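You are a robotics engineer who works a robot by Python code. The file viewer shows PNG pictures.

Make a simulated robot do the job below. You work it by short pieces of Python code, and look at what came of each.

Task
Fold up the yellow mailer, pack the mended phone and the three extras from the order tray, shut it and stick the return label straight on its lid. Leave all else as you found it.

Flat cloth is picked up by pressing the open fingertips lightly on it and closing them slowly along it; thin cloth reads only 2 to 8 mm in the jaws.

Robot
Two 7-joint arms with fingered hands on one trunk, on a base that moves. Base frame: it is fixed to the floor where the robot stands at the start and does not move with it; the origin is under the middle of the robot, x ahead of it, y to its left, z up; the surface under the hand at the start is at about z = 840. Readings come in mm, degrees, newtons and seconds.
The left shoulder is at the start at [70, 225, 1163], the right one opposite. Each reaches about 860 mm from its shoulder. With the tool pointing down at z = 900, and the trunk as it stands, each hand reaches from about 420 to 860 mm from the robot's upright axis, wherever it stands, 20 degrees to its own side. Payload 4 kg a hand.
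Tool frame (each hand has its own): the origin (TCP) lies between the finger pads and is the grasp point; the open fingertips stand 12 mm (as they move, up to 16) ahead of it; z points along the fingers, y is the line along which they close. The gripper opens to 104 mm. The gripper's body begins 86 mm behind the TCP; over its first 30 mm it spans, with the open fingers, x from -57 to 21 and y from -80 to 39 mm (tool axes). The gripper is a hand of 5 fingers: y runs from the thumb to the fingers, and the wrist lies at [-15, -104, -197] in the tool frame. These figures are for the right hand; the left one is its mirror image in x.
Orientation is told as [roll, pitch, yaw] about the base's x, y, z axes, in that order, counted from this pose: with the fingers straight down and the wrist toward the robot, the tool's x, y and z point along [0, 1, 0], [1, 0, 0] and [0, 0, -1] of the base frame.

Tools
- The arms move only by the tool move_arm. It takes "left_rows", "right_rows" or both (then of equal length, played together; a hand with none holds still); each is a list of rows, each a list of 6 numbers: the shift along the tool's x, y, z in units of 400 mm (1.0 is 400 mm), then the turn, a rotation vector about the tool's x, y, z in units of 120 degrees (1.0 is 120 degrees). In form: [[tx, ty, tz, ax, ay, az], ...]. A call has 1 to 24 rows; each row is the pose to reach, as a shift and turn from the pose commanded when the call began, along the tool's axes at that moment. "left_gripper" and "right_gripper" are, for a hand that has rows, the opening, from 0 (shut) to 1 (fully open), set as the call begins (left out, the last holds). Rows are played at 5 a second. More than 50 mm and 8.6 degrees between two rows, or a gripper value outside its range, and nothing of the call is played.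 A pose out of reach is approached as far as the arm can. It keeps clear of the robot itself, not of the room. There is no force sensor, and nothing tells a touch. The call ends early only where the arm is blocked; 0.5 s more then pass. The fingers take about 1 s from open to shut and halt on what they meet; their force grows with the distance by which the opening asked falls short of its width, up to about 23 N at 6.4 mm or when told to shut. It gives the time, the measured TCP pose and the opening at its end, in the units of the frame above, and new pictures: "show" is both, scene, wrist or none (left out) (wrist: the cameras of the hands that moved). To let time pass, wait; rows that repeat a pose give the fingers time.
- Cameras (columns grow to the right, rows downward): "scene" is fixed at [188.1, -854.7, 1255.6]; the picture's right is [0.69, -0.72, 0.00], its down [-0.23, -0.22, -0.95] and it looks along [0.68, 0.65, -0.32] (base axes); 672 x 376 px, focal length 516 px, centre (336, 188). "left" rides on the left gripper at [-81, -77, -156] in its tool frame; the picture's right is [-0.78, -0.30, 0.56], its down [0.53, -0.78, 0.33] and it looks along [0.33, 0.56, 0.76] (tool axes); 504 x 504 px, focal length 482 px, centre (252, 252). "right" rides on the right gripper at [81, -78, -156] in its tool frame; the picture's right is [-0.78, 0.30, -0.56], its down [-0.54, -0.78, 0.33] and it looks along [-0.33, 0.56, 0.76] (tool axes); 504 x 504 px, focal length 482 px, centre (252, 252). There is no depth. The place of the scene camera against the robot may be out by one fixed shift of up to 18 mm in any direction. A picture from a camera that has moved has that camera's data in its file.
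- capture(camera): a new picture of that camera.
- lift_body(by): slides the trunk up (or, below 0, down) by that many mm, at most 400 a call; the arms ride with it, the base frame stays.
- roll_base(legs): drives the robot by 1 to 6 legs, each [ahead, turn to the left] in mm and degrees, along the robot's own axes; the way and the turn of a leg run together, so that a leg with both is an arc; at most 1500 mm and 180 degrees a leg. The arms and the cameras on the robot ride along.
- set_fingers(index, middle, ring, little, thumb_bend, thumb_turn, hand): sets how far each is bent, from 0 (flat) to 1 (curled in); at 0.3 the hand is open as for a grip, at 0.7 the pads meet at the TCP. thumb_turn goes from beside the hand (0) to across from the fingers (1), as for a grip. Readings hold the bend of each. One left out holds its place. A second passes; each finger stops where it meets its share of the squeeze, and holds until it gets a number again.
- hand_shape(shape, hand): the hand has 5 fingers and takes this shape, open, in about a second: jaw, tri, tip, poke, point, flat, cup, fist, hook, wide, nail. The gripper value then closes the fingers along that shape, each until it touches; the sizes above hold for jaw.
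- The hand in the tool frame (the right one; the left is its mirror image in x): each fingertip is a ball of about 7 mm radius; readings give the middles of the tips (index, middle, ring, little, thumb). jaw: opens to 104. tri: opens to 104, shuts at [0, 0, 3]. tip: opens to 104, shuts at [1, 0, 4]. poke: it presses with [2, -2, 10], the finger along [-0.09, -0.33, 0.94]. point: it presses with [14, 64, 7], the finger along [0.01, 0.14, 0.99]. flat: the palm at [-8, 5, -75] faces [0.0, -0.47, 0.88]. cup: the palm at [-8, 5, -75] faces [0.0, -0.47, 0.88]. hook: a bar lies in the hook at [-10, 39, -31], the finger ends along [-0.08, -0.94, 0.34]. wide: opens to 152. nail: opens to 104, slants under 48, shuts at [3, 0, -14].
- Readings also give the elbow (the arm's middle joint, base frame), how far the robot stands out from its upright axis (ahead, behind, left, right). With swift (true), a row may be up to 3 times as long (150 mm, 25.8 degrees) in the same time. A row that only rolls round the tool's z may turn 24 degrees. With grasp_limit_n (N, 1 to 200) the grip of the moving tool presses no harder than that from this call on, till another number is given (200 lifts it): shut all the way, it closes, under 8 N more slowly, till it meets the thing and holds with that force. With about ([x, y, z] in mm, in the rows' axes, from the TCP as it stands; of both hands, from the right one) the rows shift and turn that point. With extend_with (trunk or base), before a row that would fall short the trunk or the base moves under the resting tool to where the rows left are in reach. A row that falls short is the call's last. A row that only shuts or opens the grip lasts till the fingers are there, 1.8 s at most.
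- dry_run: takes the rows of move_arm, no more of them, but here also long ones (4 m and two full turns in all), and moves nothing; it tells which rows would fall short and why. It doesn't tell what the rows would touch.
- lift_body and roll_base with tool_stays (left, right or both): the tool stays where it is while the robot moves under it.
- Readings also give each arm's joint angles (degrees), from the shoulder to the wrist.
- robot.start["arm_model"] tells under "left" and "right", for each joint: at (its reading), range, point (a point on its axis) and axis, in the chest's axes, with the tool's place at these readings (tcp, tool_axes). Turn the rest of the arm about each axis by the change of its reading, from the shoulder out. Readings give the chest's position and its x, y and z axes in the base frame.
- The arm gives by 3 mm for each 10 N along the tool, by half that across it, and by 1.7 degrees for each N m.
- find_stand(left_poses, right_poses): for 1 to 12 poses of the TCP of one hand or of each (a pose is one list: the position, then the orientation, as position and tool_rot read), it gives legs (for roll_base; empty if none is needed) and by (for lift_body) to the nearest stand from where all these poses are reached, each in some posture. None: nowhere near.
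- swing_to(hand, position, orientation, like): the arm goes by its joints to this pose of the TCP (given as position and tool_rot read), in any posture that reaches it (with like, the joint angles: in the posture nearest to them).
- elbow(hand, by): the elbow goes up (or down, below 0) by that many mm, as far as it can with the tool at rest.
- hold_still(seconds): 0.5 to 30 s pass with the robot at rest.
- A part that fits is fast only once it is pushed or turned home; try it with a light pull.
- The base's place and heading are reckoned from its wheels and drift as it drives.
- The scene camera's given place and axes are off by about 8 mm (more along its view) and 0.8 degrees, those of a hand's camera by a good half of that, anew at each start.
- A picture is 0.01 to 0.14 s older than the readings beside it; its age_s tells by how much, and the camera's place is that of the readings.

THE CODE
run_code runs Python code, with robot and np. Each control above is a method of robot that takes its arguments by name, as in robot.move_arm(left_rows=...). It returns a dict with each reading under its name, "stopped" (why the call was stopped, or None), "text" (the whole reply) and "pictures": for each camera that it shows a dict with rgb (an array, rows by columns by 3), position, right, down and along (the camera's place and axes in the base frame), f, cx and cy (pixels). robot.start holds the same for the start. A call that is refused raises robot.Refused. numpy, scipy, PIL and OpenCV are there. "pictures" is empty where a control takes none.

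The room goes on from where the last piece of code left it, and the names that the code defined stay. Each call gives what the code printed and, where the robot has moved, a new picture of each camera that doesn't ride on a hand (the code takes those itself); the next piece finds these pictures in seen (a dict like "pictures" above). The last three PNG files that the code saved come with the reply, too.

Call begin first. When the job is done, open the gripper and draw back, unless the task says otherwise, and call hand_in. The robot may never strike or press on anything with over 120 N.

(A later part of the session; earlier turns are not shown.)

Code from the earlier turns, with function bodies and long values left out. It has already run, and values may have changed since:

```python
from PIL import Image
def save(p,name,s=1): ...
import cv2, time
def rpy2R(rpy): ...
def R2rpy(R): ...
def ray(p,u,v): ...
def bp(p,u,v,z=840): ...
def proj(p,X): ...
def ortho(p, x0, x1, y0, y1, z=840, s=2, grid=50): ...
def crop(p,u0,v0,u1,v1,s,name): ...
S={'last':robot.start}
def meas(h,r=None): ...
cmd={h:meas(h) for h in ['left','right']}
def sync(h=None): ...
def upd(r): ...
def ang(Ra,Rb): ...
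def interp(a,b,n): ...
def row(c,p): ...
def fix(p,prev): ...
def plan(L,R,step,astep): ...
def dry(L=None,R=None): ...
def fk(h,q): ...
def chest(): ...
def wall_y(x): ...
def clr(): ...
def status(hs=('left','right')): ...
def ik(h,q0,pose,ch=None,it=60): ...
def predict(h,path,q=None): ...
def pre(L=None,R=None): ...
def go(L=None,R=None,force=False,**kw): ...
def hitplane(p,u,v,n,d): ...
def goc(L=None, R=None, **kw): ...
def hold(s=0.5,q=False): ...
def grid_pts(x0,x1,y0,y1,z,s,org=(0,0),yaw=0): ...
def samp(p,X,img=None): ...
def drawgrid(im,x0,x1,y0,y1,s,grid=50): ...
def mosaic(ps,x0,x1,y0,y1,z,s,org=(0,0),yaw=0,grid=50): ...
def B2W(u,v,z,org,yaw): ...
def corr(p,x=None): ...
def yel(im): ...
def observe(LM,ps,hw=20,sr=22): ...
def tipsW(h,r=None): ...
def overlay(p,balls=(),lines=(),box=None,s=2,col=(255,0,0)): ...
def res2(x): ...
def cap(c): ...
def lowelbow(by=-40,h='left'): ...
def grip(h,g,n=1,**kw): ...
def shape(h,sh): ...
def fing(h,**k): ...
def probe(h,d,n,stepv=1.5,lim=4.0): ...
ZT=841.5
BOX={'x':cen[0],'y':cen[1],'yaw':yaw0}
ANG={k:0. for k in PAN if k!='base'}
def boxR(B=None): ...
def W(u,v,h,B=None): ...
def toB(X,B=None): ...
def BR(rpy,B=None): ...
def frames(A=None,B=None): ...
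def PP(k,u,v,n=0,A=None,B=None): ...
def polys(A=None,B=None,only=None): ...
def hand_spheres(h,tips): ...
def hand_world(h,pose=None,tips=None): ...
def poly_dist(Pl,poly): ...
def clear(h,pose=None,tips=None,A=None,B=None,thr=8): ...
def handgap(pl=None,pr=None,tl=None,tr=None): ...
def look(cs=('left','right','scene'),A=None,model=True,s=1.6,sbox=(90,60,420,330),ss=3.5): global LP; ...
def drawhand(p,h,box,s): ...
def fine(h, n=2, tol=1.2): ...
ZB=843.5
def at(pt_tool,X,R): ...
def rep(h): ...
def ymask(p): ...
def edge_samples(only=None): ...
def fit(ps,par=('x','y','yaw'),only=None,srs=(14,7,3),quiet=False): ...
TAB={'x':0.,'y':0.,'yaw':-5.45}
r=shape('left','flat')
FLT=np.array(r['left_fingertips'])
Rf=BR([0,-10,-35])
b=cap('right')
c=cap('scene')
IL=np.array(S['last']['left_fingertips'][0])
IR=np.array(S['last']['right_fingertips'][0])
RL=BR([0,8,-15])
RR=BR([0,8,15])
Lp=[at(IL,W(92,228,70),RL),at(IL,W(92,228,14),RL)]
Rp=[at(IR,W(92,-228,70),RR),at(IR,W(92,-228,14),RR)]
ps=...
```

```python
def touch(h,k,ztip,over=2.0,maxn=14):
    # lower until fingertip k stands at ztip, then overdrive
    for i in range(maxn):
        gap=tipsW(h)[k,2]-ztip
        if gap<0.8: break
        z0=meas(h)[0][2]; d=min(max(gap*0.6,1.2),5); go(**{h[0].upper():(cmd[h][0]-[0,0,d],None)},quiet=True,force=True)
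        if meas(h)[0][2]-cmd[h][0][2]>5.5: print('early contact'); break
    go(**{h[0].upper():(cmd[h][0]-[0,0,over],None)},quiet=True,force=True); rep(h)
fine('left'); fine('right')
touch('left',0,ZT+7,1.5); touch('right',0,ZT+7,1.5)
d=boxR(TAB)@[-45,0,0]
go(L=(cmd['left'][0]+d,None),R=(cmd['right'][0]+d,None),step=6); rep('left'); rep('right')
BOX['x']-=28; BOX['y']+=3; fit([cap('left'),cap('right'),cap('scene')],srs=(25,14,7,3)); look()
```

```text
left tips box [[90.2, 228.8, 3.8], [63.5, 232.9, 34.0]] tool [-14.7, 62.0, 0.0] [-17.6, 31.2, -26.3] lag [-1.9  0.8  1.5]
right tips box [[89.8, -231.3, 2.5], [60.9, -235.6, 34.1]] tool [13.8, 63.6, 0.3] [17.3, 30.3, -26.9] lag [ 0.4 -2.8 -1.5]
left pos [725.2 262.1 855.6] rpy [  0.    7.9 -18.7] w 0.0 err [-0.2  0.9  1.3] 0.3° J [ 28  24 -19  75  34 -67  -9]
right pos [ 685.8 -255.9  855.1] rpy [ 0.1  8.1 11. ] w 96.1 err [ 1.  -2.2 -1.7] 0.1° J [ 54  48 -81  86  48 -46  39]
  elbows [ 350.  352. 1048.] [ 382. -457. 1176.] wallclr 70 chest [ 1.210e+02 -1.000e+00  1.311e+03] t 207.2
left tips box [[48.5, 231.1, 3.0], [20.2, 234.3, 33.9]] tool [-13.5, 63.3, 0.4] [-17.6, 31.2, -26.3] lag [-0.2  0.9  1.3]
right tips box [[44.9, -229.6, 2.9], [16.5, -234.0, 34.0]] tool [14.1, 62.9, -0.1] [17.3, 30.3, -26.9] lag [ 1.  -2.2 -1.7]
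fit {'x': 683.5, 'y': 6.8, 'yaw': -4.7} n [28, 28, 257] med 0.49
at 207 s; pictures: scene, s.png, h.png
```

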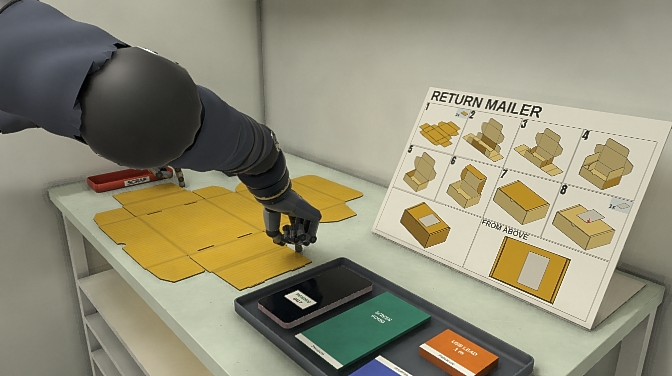

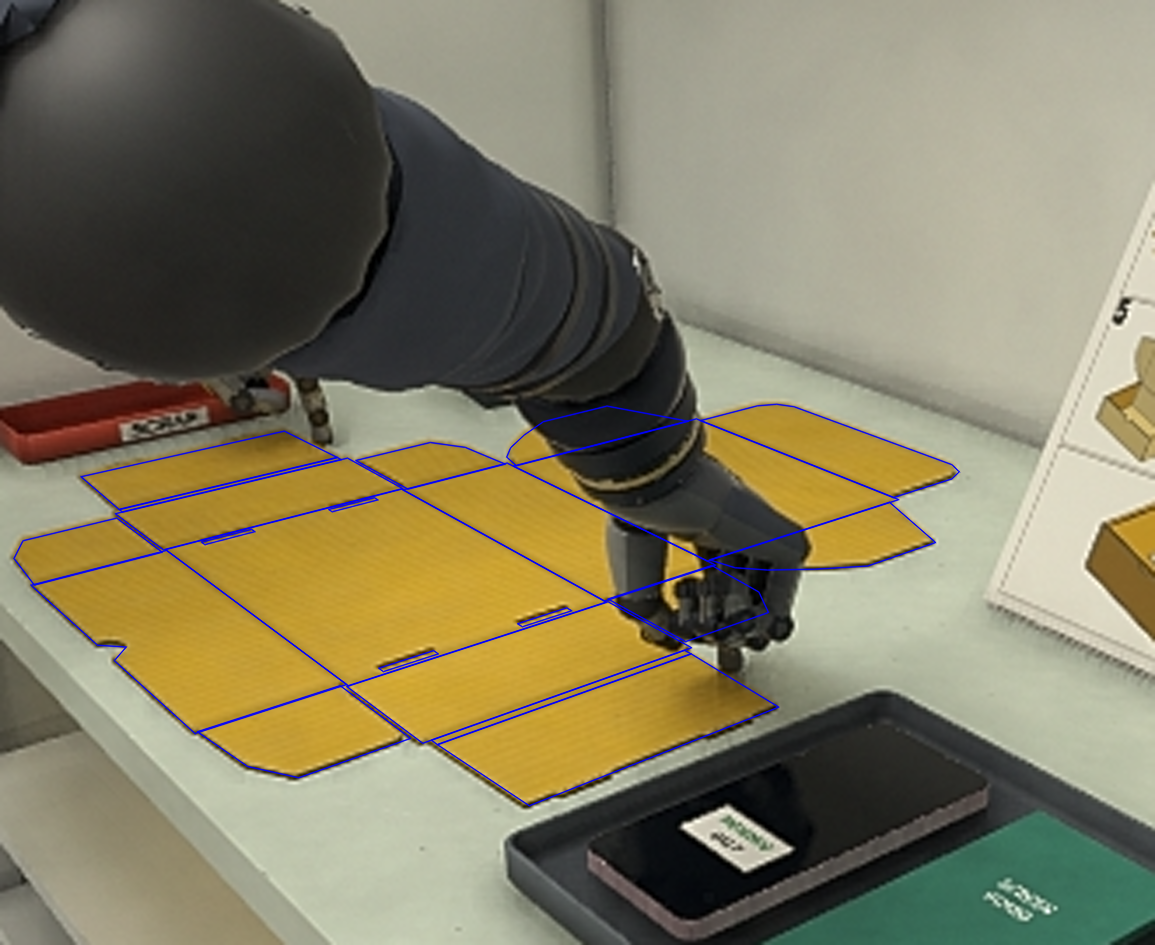

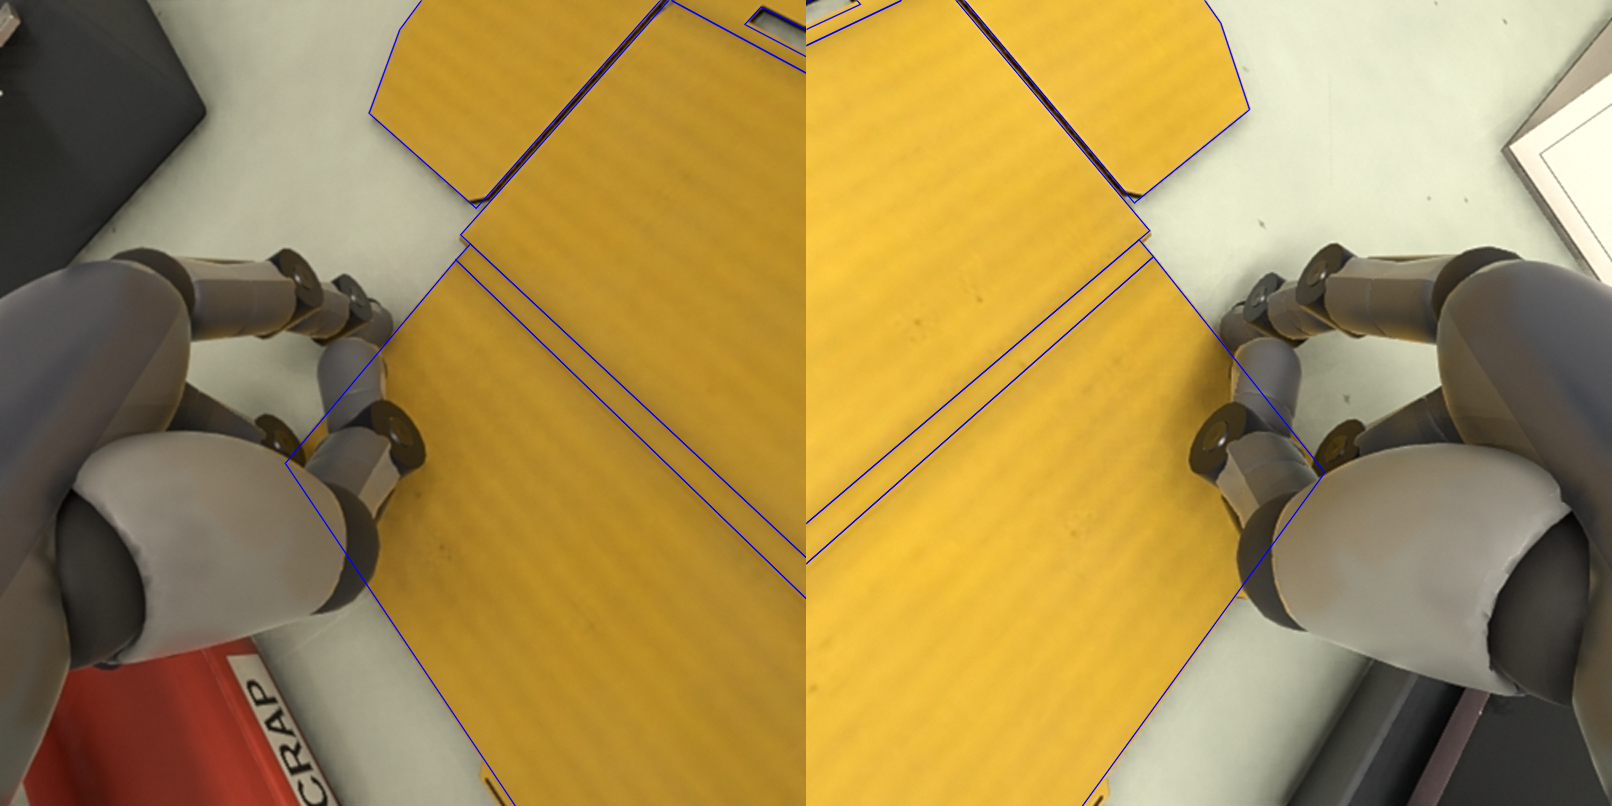

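```python
d=boxR(TAB)@[-115,0,0]; dl=boxR(TAB)@[-113,0,0]
pre(L=(cmd['left'][0]+dl,None),R=(cmd['right'][0]+d,None))
go(L=(cmd['left'][0]+dl,None),R=(cmd['right'][0]+d,None),step=8); rep('left'); rep('right')
go(L=(cmd['left'][0]+[6,0,10],None),R=(cmd['right'][0]+[6,0,10],None),step=8,quiet=True)
go(L=(cmd['left'][0]+[20,-50,120],None),R=(cmd['right'][0]+[20,0,120],None))
BOX['x']+=d[0]; BOX['y']+=d[1]; fit([cap('left'),cap('right'),cap('scene')],srs=(14,7,3)); look(sbox=(30,90,400,360),ss=3)
print(toB(W(0,0,0),TAB))
```

```text
pred left J [  7.  32. -14. 100.  34. -70.  -2.] maxerr 0.0 elbow [ 248.  394. 1034.] minwallclr 39
pred right J [ 45.  59. -82. 111.  31. -52.  57.] maxerr 0.0 elbow [ 322. -500. 1182.] 
left pos [612.1 273.2 856.6] rpy [ -0.1   7.8 -18.8] w 95.9 err [-0.8  1.3  2.3] 0.3° J [  7  32 -14 101  34 -70  -1]
right pos [ 570.  -245.3  855.3] rpy [ 0.1  8.1 11. ] w 96.1 err [-0.4 -2.5 -1.5] 0.1° J [ 45  59 -81 110  32 -51  56]
  elbows [ 248.  395. 1033.] [ 319. -501. 1184.] wallclr 37 chest [ 1.210e+02 -1.000e+00  1.312e+03] t 210.8
left tips box [[-35.3, 231.3, 4.1], [-63.6, 234.2, 35.0]] tool [-13.5, 63.3, 0.4] [-17.6, 31.2, -26.3] lag [-0.8  1.3  2.3]
right tips box [[-36.4, -230.1, 3.1], [-64.7, -234.8, 34.2]] tool [14.1, 62.9, -0.1] [17.3, 30.3, -26.9] lag [-0.4 -2.5 -1.5]
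left pos [636.5 224.6 984.4] rpy [  0.1   8.1 -18.8] w 95.9 err [-2.4  2.7  0.1] 0.3° J [ 22  29 -16 110  34 -92   8]
right pos [ 596.6 -246.3  988.5] rpy [ 0.1  8.1 11. ] w 0.2 err [ 0.2 -3.5  1.7] 0.1° J [ 60  64 -76 119  51 -64  49]
  elbows [ 322.  379. 1054.] [ 329. -516. 1233.] wallclr 46 chest [ 1.200e+02 -1.000e+00  1.312e+03] t 213.0
fit {'x': 570.1, 'y': 17.5, 'yaw': -5.6} n [79, 68, 284] med 0.50
[565.90779083  71.53506145   0.        ]
at 213 s; pictures: scene, s.png, h.png
```

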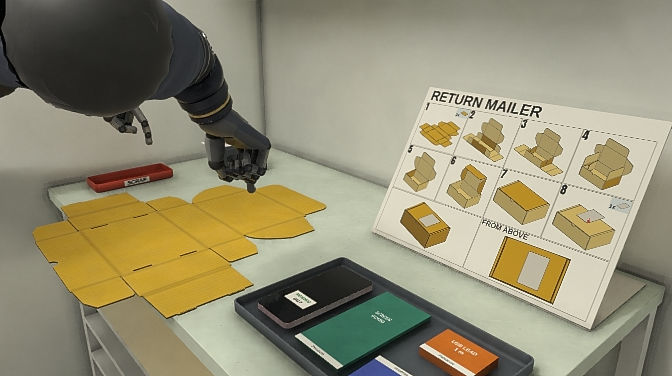

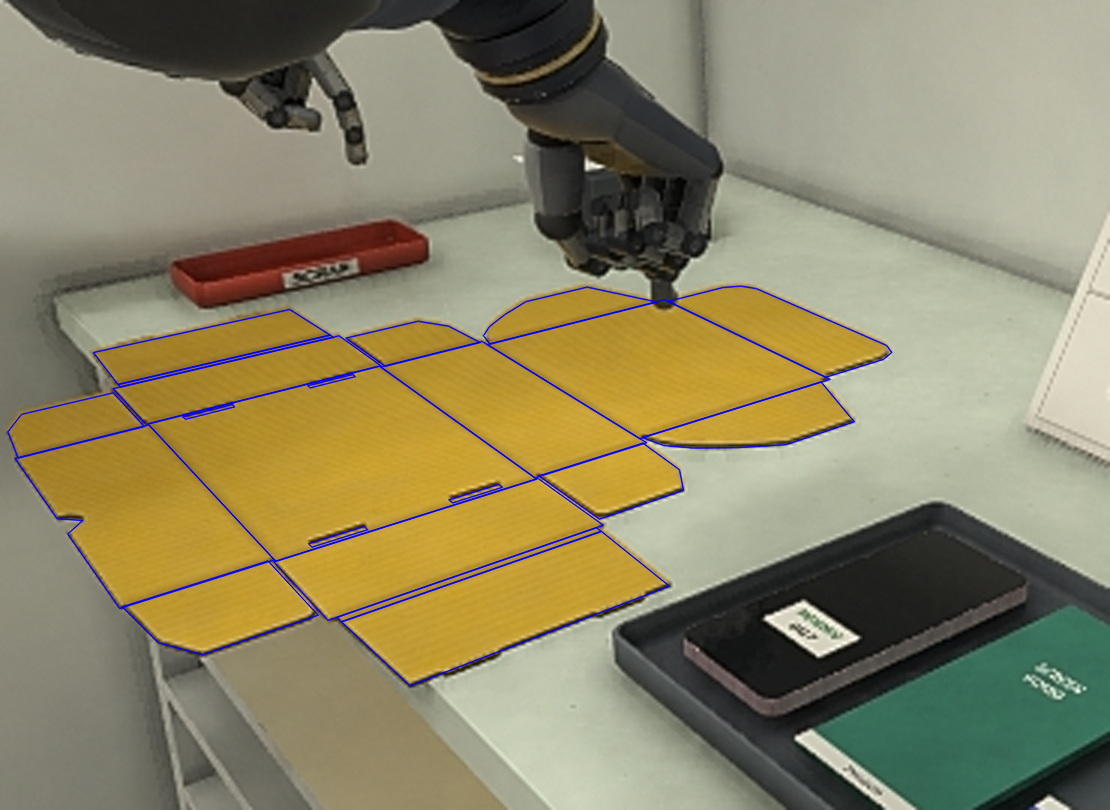

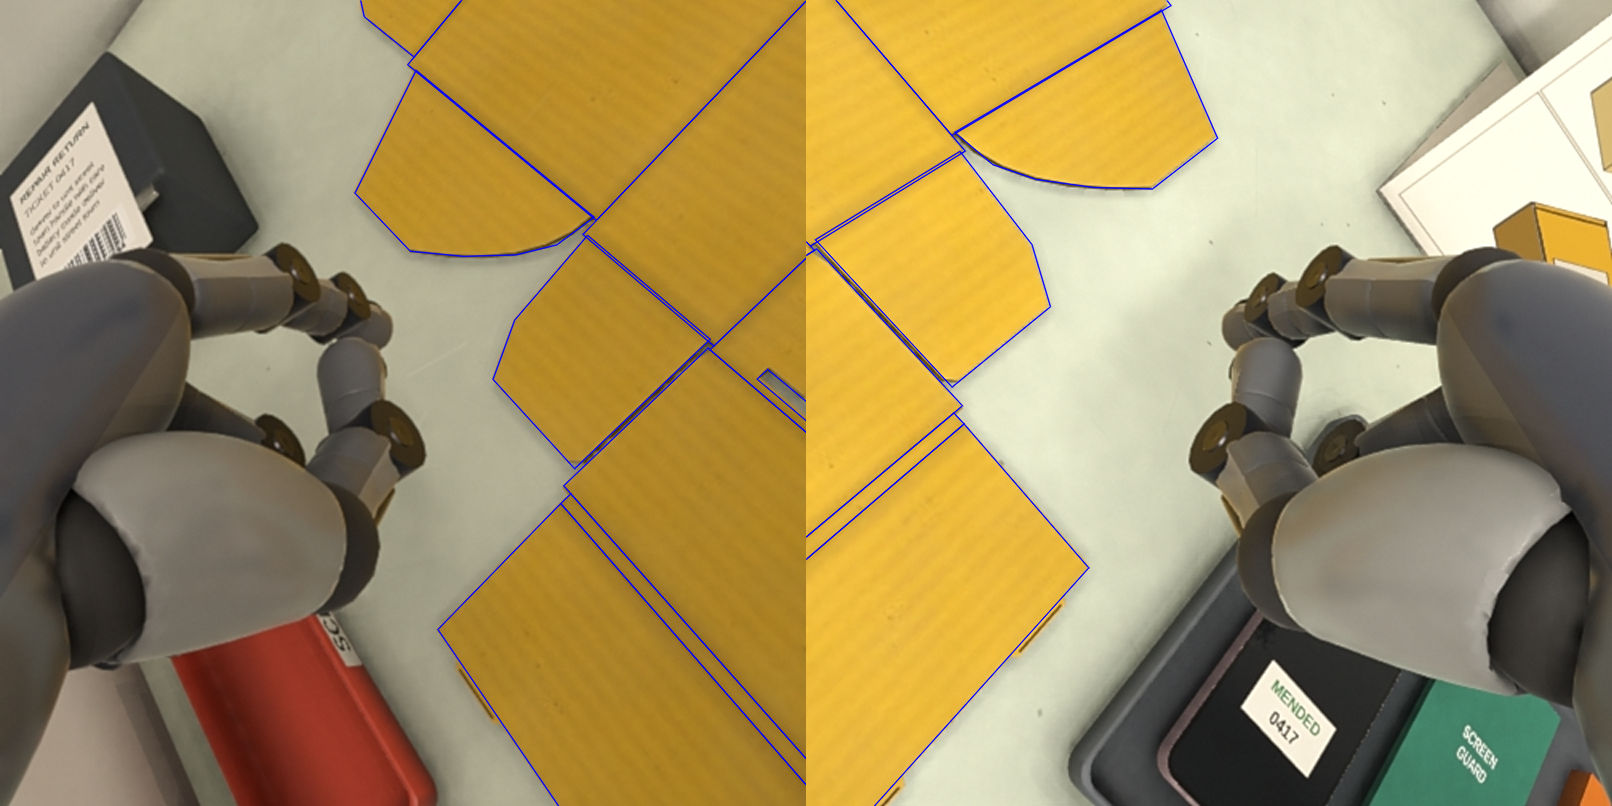

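```python
r=upd(robot.roll_base(legs=[[-120,0]])); hold(0.5,True); sync(); status(); print(r['robot x, y, heading'])
shape('left','jaw'); shape('right','nail'); r=grip('right',0.44); TH=np.array(r['right_fingertips'][4]); TN=np.array(r['right_fingertips'])
a,b,c=cap('left'),cap('right'),cap('scene')
for p in (a,b,c):
    B0=dict(BOX); fit([p]); BOX.update(B0)
fit([a,b])
JAWL=np.array(S['last']['left_fingertips'])
Lh=(W(22,45,10),BR([0,0,-80]))
def fpose(th,v=-70,r=65):
    return at(TH,PP('front',-76.5-r,v,-9,{'front':th}),BR([0,np.interp(th,[0,70],[-22,-8]),10]))
for th in [0,20,45,70,90,110,130]:
    print(th,clear('right',fpose(th),A={'front':th},thr=6),clear('left',Lh,A={'front':th},thr=15),handgap(Lh,fpose(th)))
pre(L=[(Lh[0]+[0,0,60],Lh[1]),Lh]); pre(R=[fpose(t) for t in [0,45,90,130]])
dry(R=[fpose(t) for t in [0,45,90,130]]);
```

```text
left pos [516.8 223.3 985. ] rpy [ -0.1   8.  -18.8] w 95.9 err [0. 0. 0.] 0.0° J [ 23  29 -16 110  34 -92   8]
right pos [ 476.4 -245.2  989.5] rpy [ 0.1  8.1 11. ] w 0.2 err [0. 0. 0.] 0.0° J [ 60  64 -76 119  51 -64  49]
  elbows [ 204.  380. 1052.] [ 214. -514. 1233.] wallclr 57 chest [  -2.    0. 1311.] t 215.1
[-1.4, 1.0, -0.2]
fit {'x': 569.8, 'y': 15.9, 'yaw': -5.5} n [104] med 0.82
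fit {'x': 569.6, 'y': 16.9, 'yaw': -5.3} n [86] med 0.55
fit {'x': 570.2, 'y': 15.7, 'yaw': -5.5} n [267] med 0.48
fit {'x': 570.1, 'y': 16.6, 'yaw': -5.4} n [108, 86] med 0.83
0 {'front': ('t3', -2.5), 'table': ('t3', -14.0)} {'base': ('m3', -2.4), 'back': ('r3', 12.4), 'sideL': ('t3', 8.3), 'table': ('m3', 0.6)} (92, 'i1', 'i1')
20 {'front': ('t3', 1.0)} {'base': ('m3', -2.4), 'back': ('r3', 12.4), 'sideL': ('t3', 8.3), 'table': ('m3', 0.6)} (88, 'i1', 'i1')
45 {'front': ('t3', 1.0)} {'base': ('m3', -2.4), 'back': ('r3', 12.4), 'sideL': ('t3', 8.3), 'table': ('m3', 0.6)} (77, 'i1', 'i1')
70 {'front': ('t3', 1.0)} {'base': ('m3', -2.4), 'back': ('r3', 12.4), 'sideL': ('t3', 8.3), 'table': ('m3', 0.6)} (61, 'i1', 'i2')
90 {'front': ('t3', 1.0)} {'base': ('m3', -2.4), 'back': ('r3', 12.4), 'sideL': ('t3', 8.3), 'table': ('m3', 0.6)} (48, 'i1', 'i2')
110 {'front': ('t3', 1.0)} {'base': ('m3', -2.4), 'back': ('r3', 12.4), 'sideL': ('t3', 8.3), 'table': ('m3', 0.6)} (37, 'i1', 'i2')
130 {'front': ('t3', 1.0)} {'base': ('m3', -2.4), 'back': ('r3', 12.4), 'sideL': ('t3', 8.3), 'table': ('m3', 0.6)} (30, 'm1', 'i2')
pred left J [ 44.   8. -34.  50.  63. -73. -72.] maxerr 0.0 elbow [ 309.  260. 1086.] minwallclr 62
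pred right J [ 46.  26. -77.  97.   8. -68.  73.] maxerr 0.0 elbow [ 290. -352. 1103.] 
every row is in reach
right fingertips at the last pose, as now bent (base frame): [[579.0, -45.0, 906.0], [541.0, -58.0, 935.0], [539.0, -74.0, 942.0], [538.0, -86.0, 948.0], [518.0, -50.0, 899.0]]
at 221 s; pictures: scene
```

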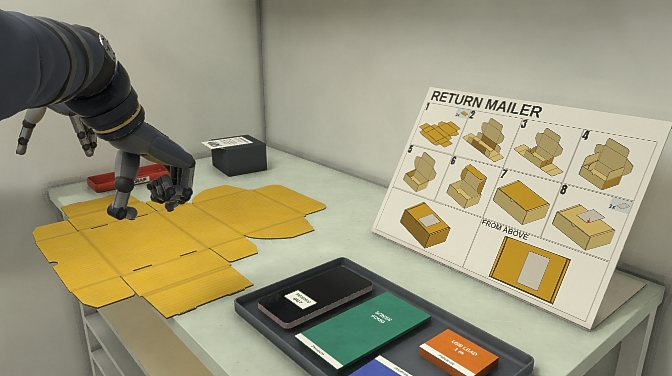

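```python
def press(h,k,zt=None,over=5):
    zt=ZB+8 if zt is None else zt
    touch(h,k,zt,over)
go(L=[(Lh[0]+[0,0,60],Lh[1]),(Lh[0]+[0,0,10],Lh[1])]); fine('left'); press('left',1,over=6)
p0=fpose(0); off=boxR()@[-35,0,-6]
go(R=[(p0[0]+off+[0,0,70],p0[1]),(p0[0]+off,p0[1])]); fine('right')
go(R=(p0[0]+[0,0,-5],p0[1]),step=10); rep('right')
go(R=[fpose(t) for t in range(0,51,5)],step=8); rep('right'); rep('left')
ANG['front']=50
look(('right','scene'),sbox=(10,70,380,340),ss=3)
```

```text
left pos [595.5  59.6 863.1] rpy [  0.    0.4 -85.6] w 96.6 err [-0.7  0.3 -0.4] 0.4° J [ 44   9 -34  53  63 -74 -70]
  elbows [ 310.  264. 1085.] [ 214. -514. 1233.] wallclr 162 chest [-0.000e+00  1.000e+00  1.312e+03] t 225.7
left tips box [[28.2, -10.4, 6.4], [13.7, 105.7, 7.9]] tool [-6.0, 56.5, 3.5] [0.1, -60.3, 0.3] lag [2.3 1.1 2.6]
right pos [420.1 -35.6 828.7] rpy [ -0.1 -21.9   5. ] w 45.3 err [ 1.  -0.5  2.9] 0.4° J [ 30  28 -92 106 -31 -76  95]
  elbows [ 308.  260. 1088.] [ 221. -364. 1050.] wallclr 166 chest [  -0.   -0. 1312.] t 232.4
right pos [453.  -38.1 826.3] rpy [ -0.1 -22.    4.9] w 45.8 err [-0.9  0.3 -0.5] 0.3° J [ 33  27 -91 102 -28 -72  95]
  elbows [ 308.  260. 1084.] [ 234. -360. 1059.] wallclr 166 chest [  -0.   -0. 1311.] t 235.6
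right tips box [[-89.8, -60.3, 6.5], [-145.4, -71.1, -14.9]] tool [1.2, 29.5, -13.6] [0.5, -31.1, -15.0] lag [-0.9  0.3 -0.5]
right pos [465.4 -38.9 877. ] rpy [ -0.1 -11.9   5.1] w 46.6 err [-3.8  1.1 -2.4] 0.5° J [ 40  29 -86 110  -6 -76  84]
  elbows [ 311.  261. 1085.] [ 266. -372. 1084.] wallclr 165 chest [  -3.   -0. 1313.] t 238.3
right tips box [[-73.6, -59.1, 52.9], [-131.5, -70.6, 41.0]] tool [1.2, 29.5, -13.6] [0.5, -30.7, -14.1] lag [-3.8  1.1 -2.4]
left tips box [[28.3, -10.5, 12.1], [13.0, 104.0, 12.6]] tool [-5.8, 56.5, 2.4] [-0.8, -58.9, 1.0] lag [2.2 1.  7.6]
at 239 s; pictures: scene, s.png, h.png
```

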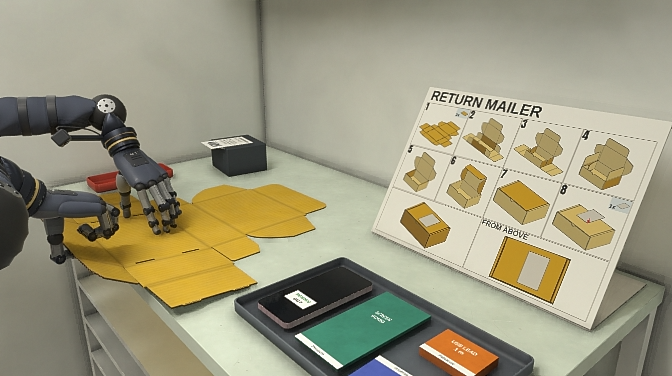

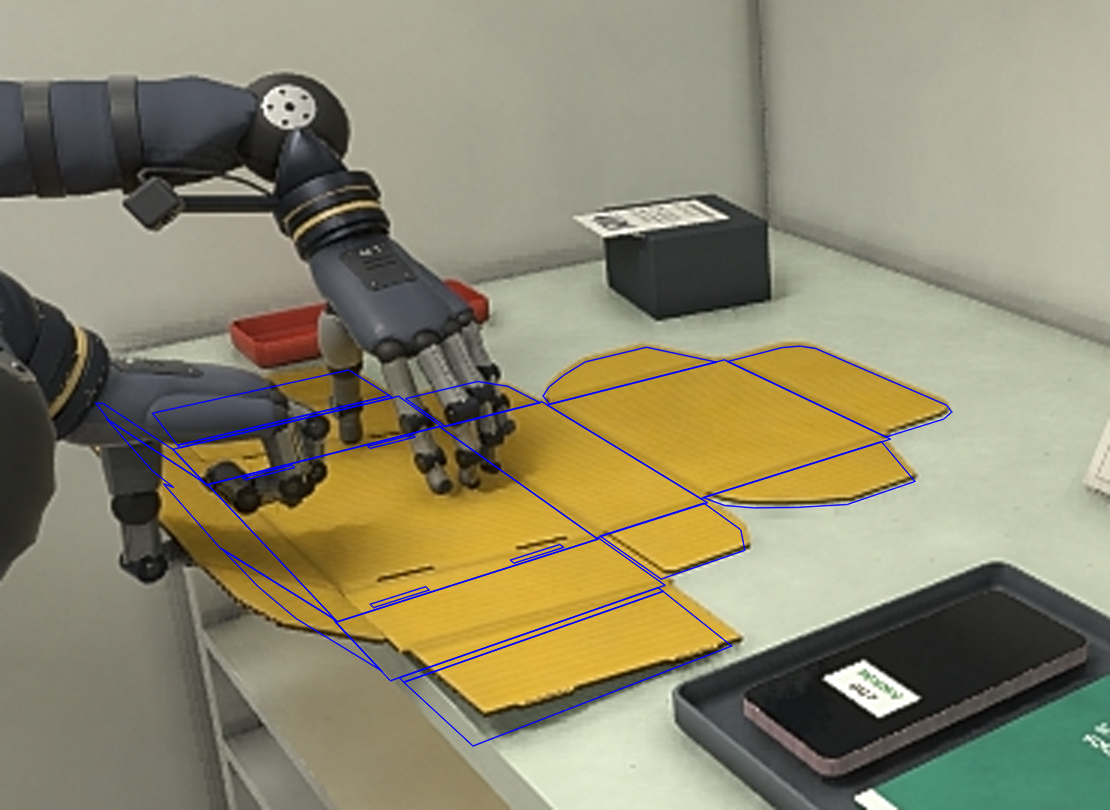

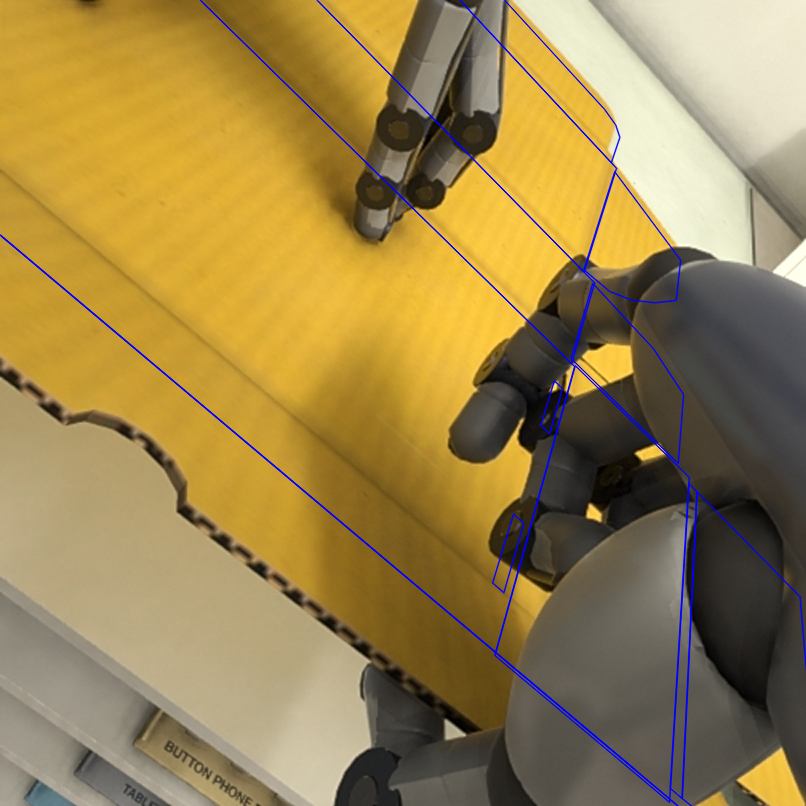

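```python
go(R=[fpose(t) for t in range(45,-1,-5)],step=8); rep('right'); rep('left')
ANG['front']=10
fit([cap('right'),cap('scene')],par=('x','y','yaw','front'))
look(('right','scene'),sbox=(10,70,380,340),ss=3)
```

```text
right pos [452.7 -39.1 828.8] rpy [  0.  -21.8   4.8] w 46.4 err [-1.2 -0.7 -3. ] 0.3° J [ 33  28 -91 103 -27 -73  95]
  elbows [ 307.  262. 1085.] [ 231. -364. 1062.] wallclr 165 chest [-0.000e+00 -1.000e+00  1.313e+03] t 242.9
right tips box [[-89.9, -61.3, 8.9], [-145.4, -71.0, -12.3]] tool [1.2, 29.5, -13.6] [1.5, -30.7, -14.9] lag [-1.2 -0.7 -3. ]
left tips box [[27.8, -13.8, 8.6], [14.2, 103.2, 7.4]] tool [-5.7, 58.0, 2.2] [1.0, -59.6, 1.4] lag [ 1.4 -0.8  3.3]
fit {'x': 571.5, 'y': 16.0, 'yaw': -5.1, 'front': 7.2} n [35, 265] med 0.68
at 244 s; pictures: scene, s.png, h.png
```

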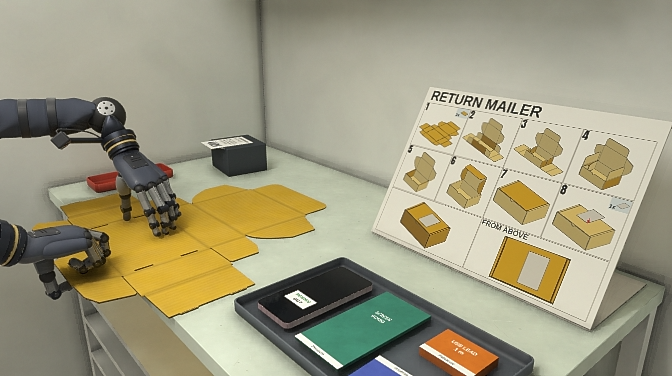

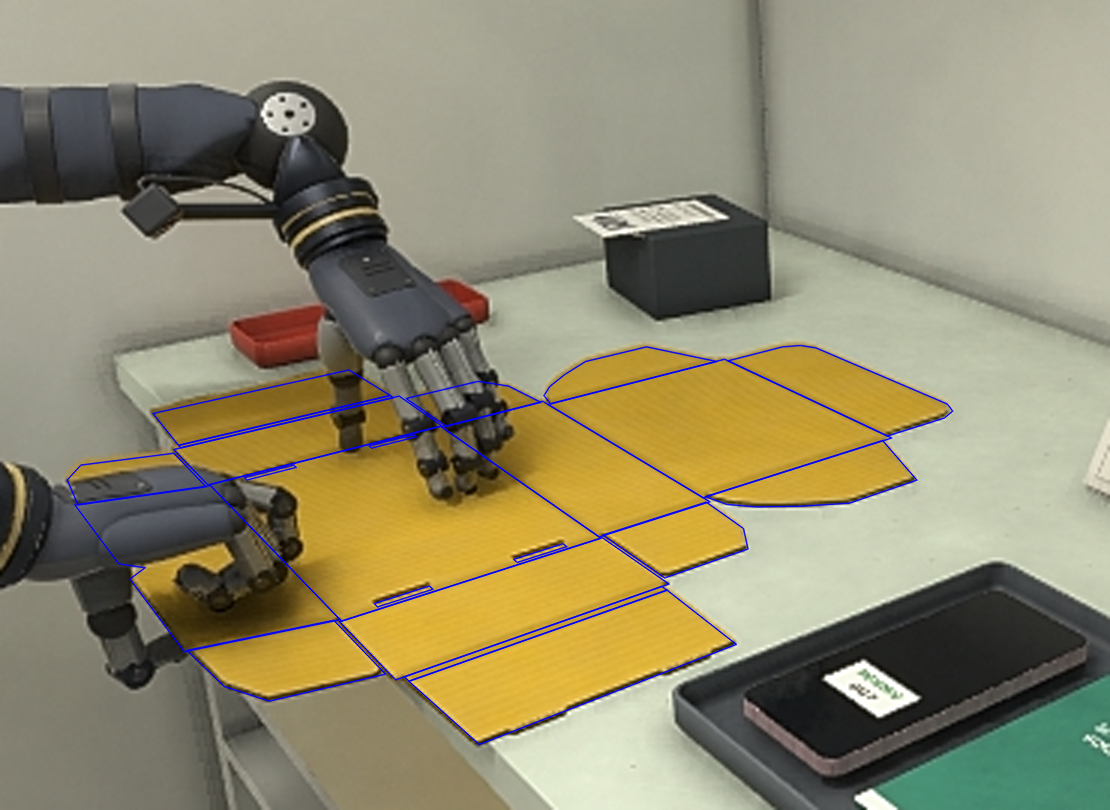

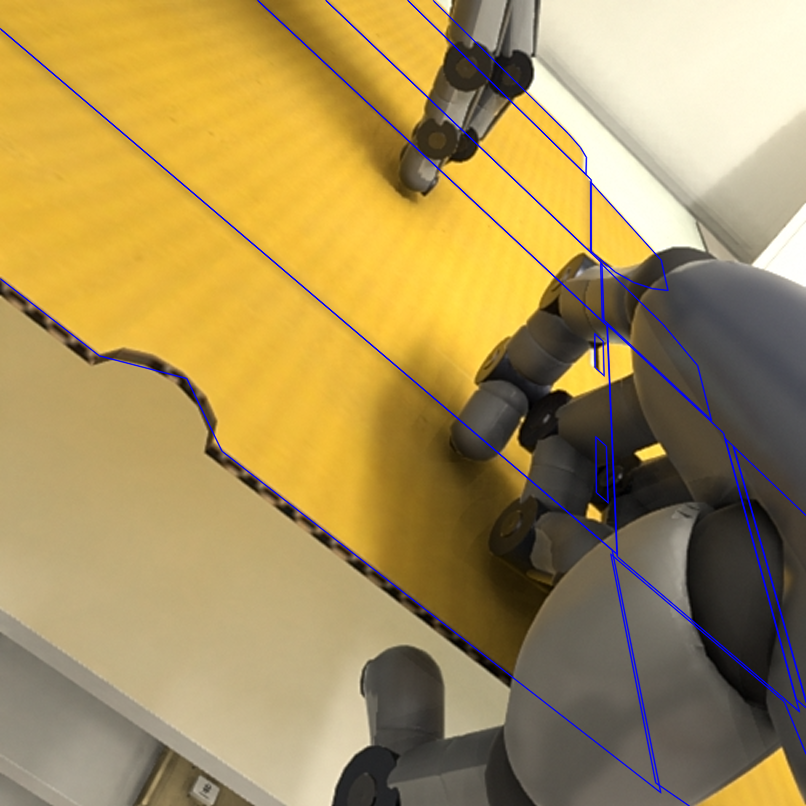

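```python
def liftoff(h,dz=25): go(**{h[0].upper():(cmd[h][0]+[0,0,dz],None)},step=10,quiet=True,force=True)
liftoff('left',22)
Lh=(W(-36,48,10),BR([0,0,-88]))
for th in [20,45,70,90,100]:
    print(th,clear('left',Lh,A={'front':th},thr=15),handgap(Lh,fpose(th,r=62)))
go(L=(Lh[0]+[0,0,12],Lh[1])); press('left',1,over=9)
go(R=[fpose(t,r=62) for t in range(0,51,5)],step=8); rep('right'); rep('left')
ANG['front']=50
look(('right','scene'),sbox=(10,70,380,340),ss=3)
```

```text
20 {'base': ('m3', -1.2), 'sideL': ('t3', 5.1), 'table': ('m3', 1.8)} (35, 'i1', 'i2')
45 {'base': ('m3', -1.2), 'sideL': ('t3', 5.1), 'table': ('m3', 1.8)} (32, 'i1', 'i2')
70 {'base': ('m3', -1.2), 'sideL': ('t3', 5.1), 'table': ('m3', 1.8)} (28, 'm1', 'i2')
90 {'base': ('m3', -1.2), 'sideL': ('t3', 5.1), 'table': ('m3', 1.8)} (30, 'm1', 'i3')
100 {'base': ('m3', -1.2), 'front': ('t1', 8.5), 'feL': ('t1', 10.2), 'sideL': ('t3', 5.1), 'table': ('m3', 1.8)} (32, 'm1', 'i3')
left pos [541.2  67.9 866.3] rpy [  0.    0.  -93.2] w 95.7 err [1.3 0.9 0.8] 0.1° J [ 36  14 -34  68  64 -80 -70]
  elbows [ 277.  292. 1062.] [ 231. -364. 1062.] wallclr 137 chest [-1.000e+00  1.000e+00  1.311e+03] t 247.9
left tips box [[-38.5, -10.1, 7.3], [-35.4, 108.7, 5.8]] tool [-6.1, 59.0, 1.9] [1.0, -59.6, 1.4] lag [1.7 1.  4.9]
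right pos [471.1 -40.  873.5] rpy [  0.2 -12.    4.9] w 45.2 err [-1.7  1.2 -3.6] 0.2° J [ 40  29 -85 109  -6 -75  84]
  elbows [ 275.  291. 1061.] [ 262. -367. 1084.] wallclr 139 chest [  -0.    0. 1311.] t 252.9
right tips box [[-69.4, -58.5, 50.1], [-127.6, -69.7, 38.7]] tool [1.8, 29.8, -14.2] [0.9, -30.5, -15.4] lag [-1.7  1.2 -3.6]
left tips box [[-37.9, -10.5, 7.3], [-36.7, 103.6, 5.2]] tool [-6.1, 59.0, 1.9] [-0.8, -55.0, 1.8] lag [2.1 0.6 4.8]
at 253 s; pictures: scene, s.png, h.png
```

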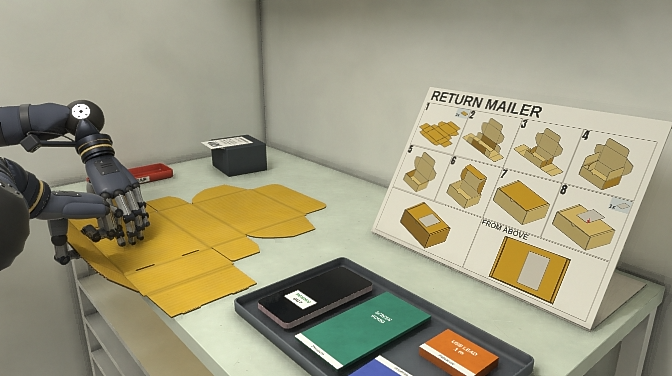

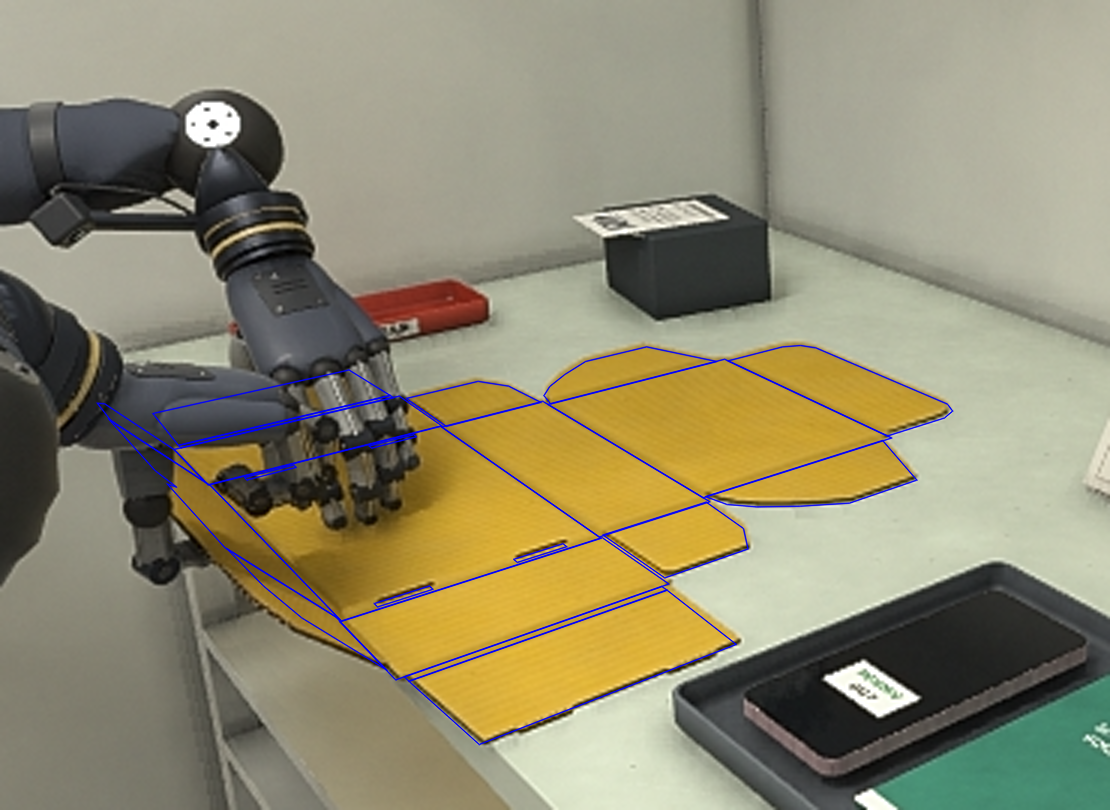

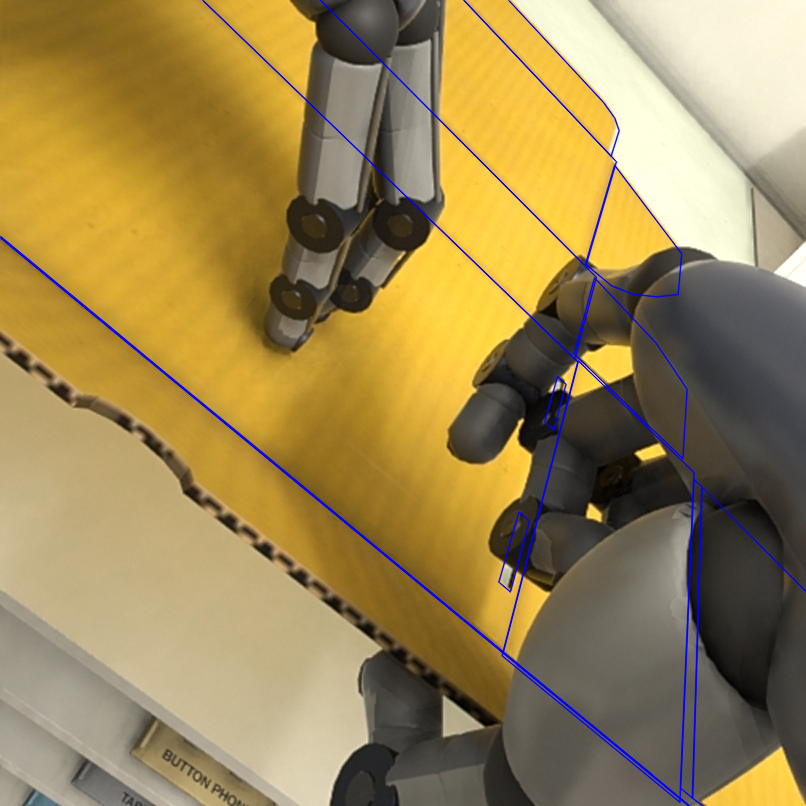

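```python
go(R=[fpose(t,r=62) for t in range(55,106,5)],step=8); rep('right'); rep('left')
ANG['front']=98; a=cap('scene'); fit([a],par=('x','y','yaw','front'))
im1=overlay(a,lines=polys(),box=(10,120,290,340),s=3)
go(R=[fpose(t,r=62) for t in range(100,39,-10)],step=10); 
ANG['front']=72; b=cap('scene'); c=cap('right'); fit([b,c],par=('x','y','yaw','front'),srs=(20,10,5,3))
Image.fromarray(np.hstack([im1,overlay(b,lines=polys(),box=(10,120,290,340),s=3)])).save('a.png'); look(('left','right'))
```

```text
right pos [523.7 -45.  893.5] rpy [ 0.  -7.7  5. ] w 45.2 err [-2.3  1.1 -2.1] 0.3° J [ 47  28 -81 102   7 -72  76]
  elbows [ 273.  287. 1058.] [ 288. -361. 1105.] wallclr 143 chest [  -2.   -0. 1312.] t 257.8
right tips box [[-15.2, -58.4, 68.1], [-74.6, -69.5, 60.2]] tool [1.8, 29.8, -14.2] [1.3, -31.1, -14.5] lag [-2.3  1.1 -2.1]
left tips box [[-36.5, -11.7, 8.3], [-35.7, 102.4, 5.6]] tool [-6.1, 59.0, 1.9] [-0.8, -55.0, 1.8] lag [ 3.2 -0.7  5.5]
fit {'x': 571.5, 'y': 14.0, 'yaw': -4.5, 'front': 97.9} n [323] med 0.47
right pos [465.1 -44.5 866.9] rpy [ -0.1 -13.9   5.5] w 45.3 err [-2.1 -0.8 -2.6] 0.1° J [ 38  30 -86 109 -10 -74  85]
  elbows [ 273.  287. 1058.] [ 253. -372. 1084.] wallclr 143 chest [-1.000e+00 -0.000e+00  1.311e+03] t 261.0
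fit {'x': 568.1, 'y': 13.5, 'yaw': -4.3, 'front': 82.6} n [217, 88] med 0.74
at 263 s; pictures: scene, a.png, h.png
```

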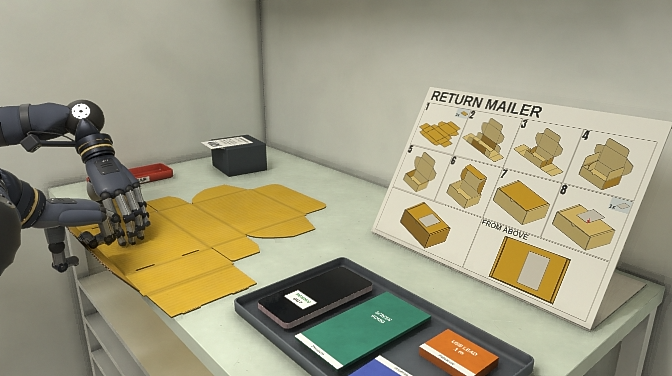

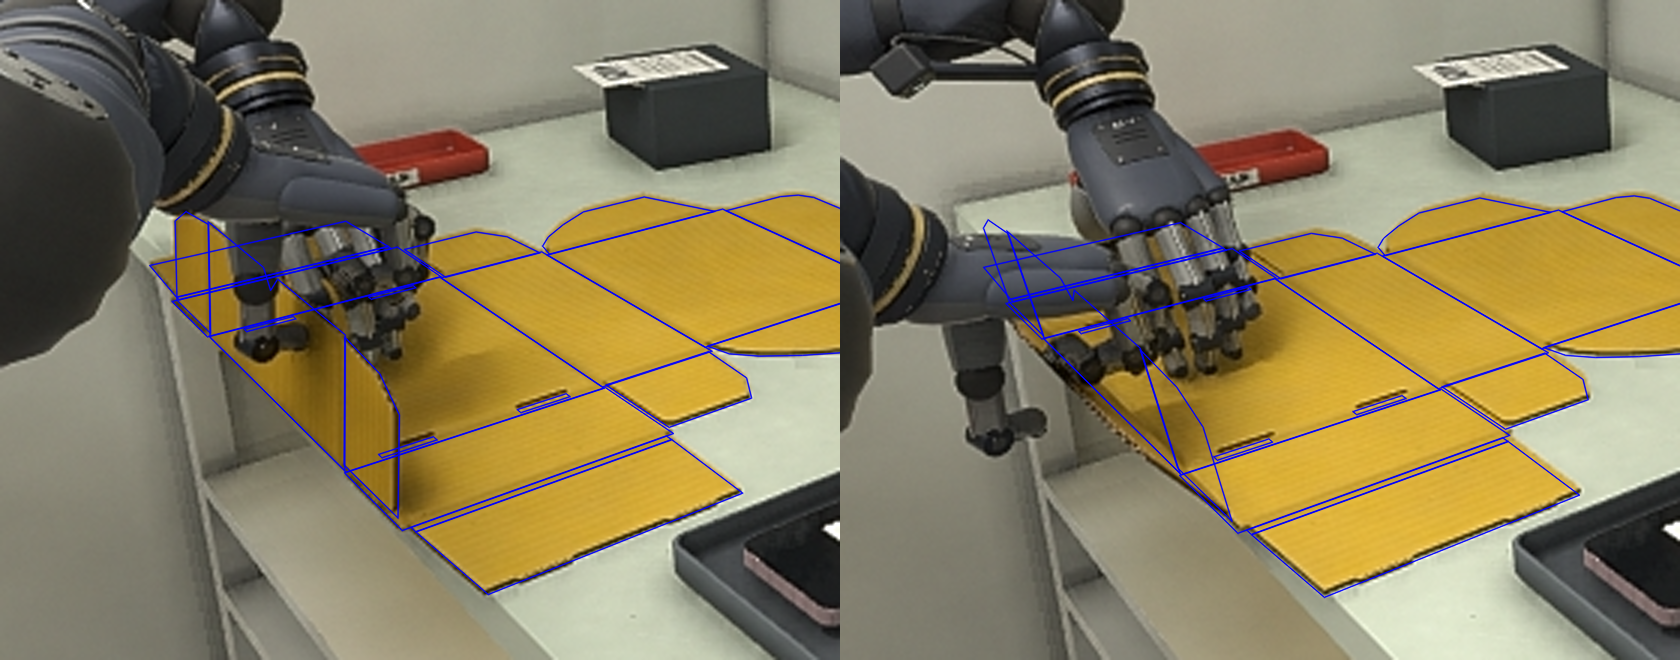

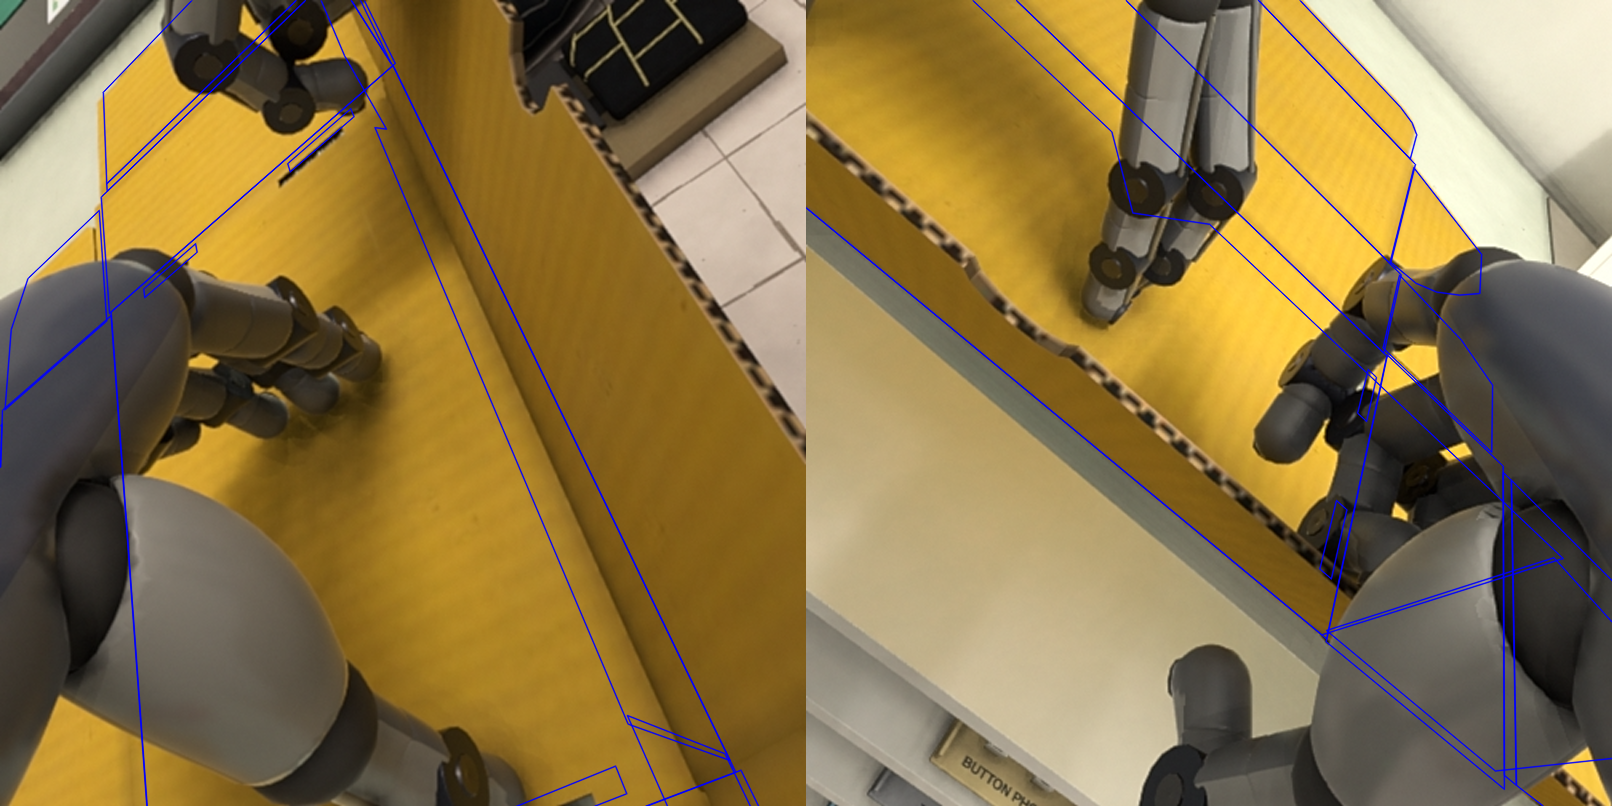

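```python
def scan(ps,k,rng,only=None,fixed=None):
    # score the silhouette of panel chain for a range of one angle
    from scipy.ndimage import map_coordinates
    ES=edge_samples(only); ks=[e[0] for e in ES]; P0=np.array([[*e[1],0] for e in ES]); N0=np.array([[*e[3],0] for e in ES]); sc=[]
    Gs=[]
    for p in ps:
        g=cv2.GaussianBlur(p['rgb'].astype(np.float32),(0,0),1.0); gx=cv2.Sobel(g,-1,1,0); gy=cv2.Sobel(g,-1,0,1)
        m=np.sqrt((gx**2+gy**2).sum(-1)); Gs.append(np.minimum(m,200)*(cv2.dilate((ymask(p)>0.7).astype(np.uint8),np.ones((5,5)))>0))
    for a in rng:
        F=frames({k:a}); X=np.array([F[kk][0]@q+F[kk][1] for kk,q in zip(ks,P0)]); s=0
        for p,G in zip(ps,Gs):
            uv=proj(p,X); s+=map_coordinates(G,[uv[:,1],uv[:,0]],order=1,cval=0).mean()
        sc.append(s)
    sc=np.array(sc); o=np.argsort(-sc)[:4]; print(k,[(float(rng[i]),round(float(sc[i]))) for i in o]); return rng[o[0]]
BOX.update(x=571.5,y=14.0,yaw=-4.5)
go(R=fpose(58,r=72),step=10)
b=cap('scene'); c=cap('right'); a=cap('left')
ANG['front']=scan([a,b,c],'front',np.arange(30,100,1.),only=['front','feL','feR'])
look(sbox=(10,120,290,340),ss=3)
```

```text
right pos [472.4 -44.5 887.3] rpy [  0.1 -10.4   5.5] w 45.3 err [-1.8 -0.1 -3.6] 0.1° J [ 42  30 -84 111  -2 -76  82]
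  elbows [ 276.  289. 1056.] [ 270. -375. 1096.] wallclr 141 chest [  -2.   -0. 1312.] t 265.9
front [(54.0, 124), (76.0, 119), (62.0, 115), (77.0, 114)]
at 267 s; pictures: scene, s.png, h.png
```

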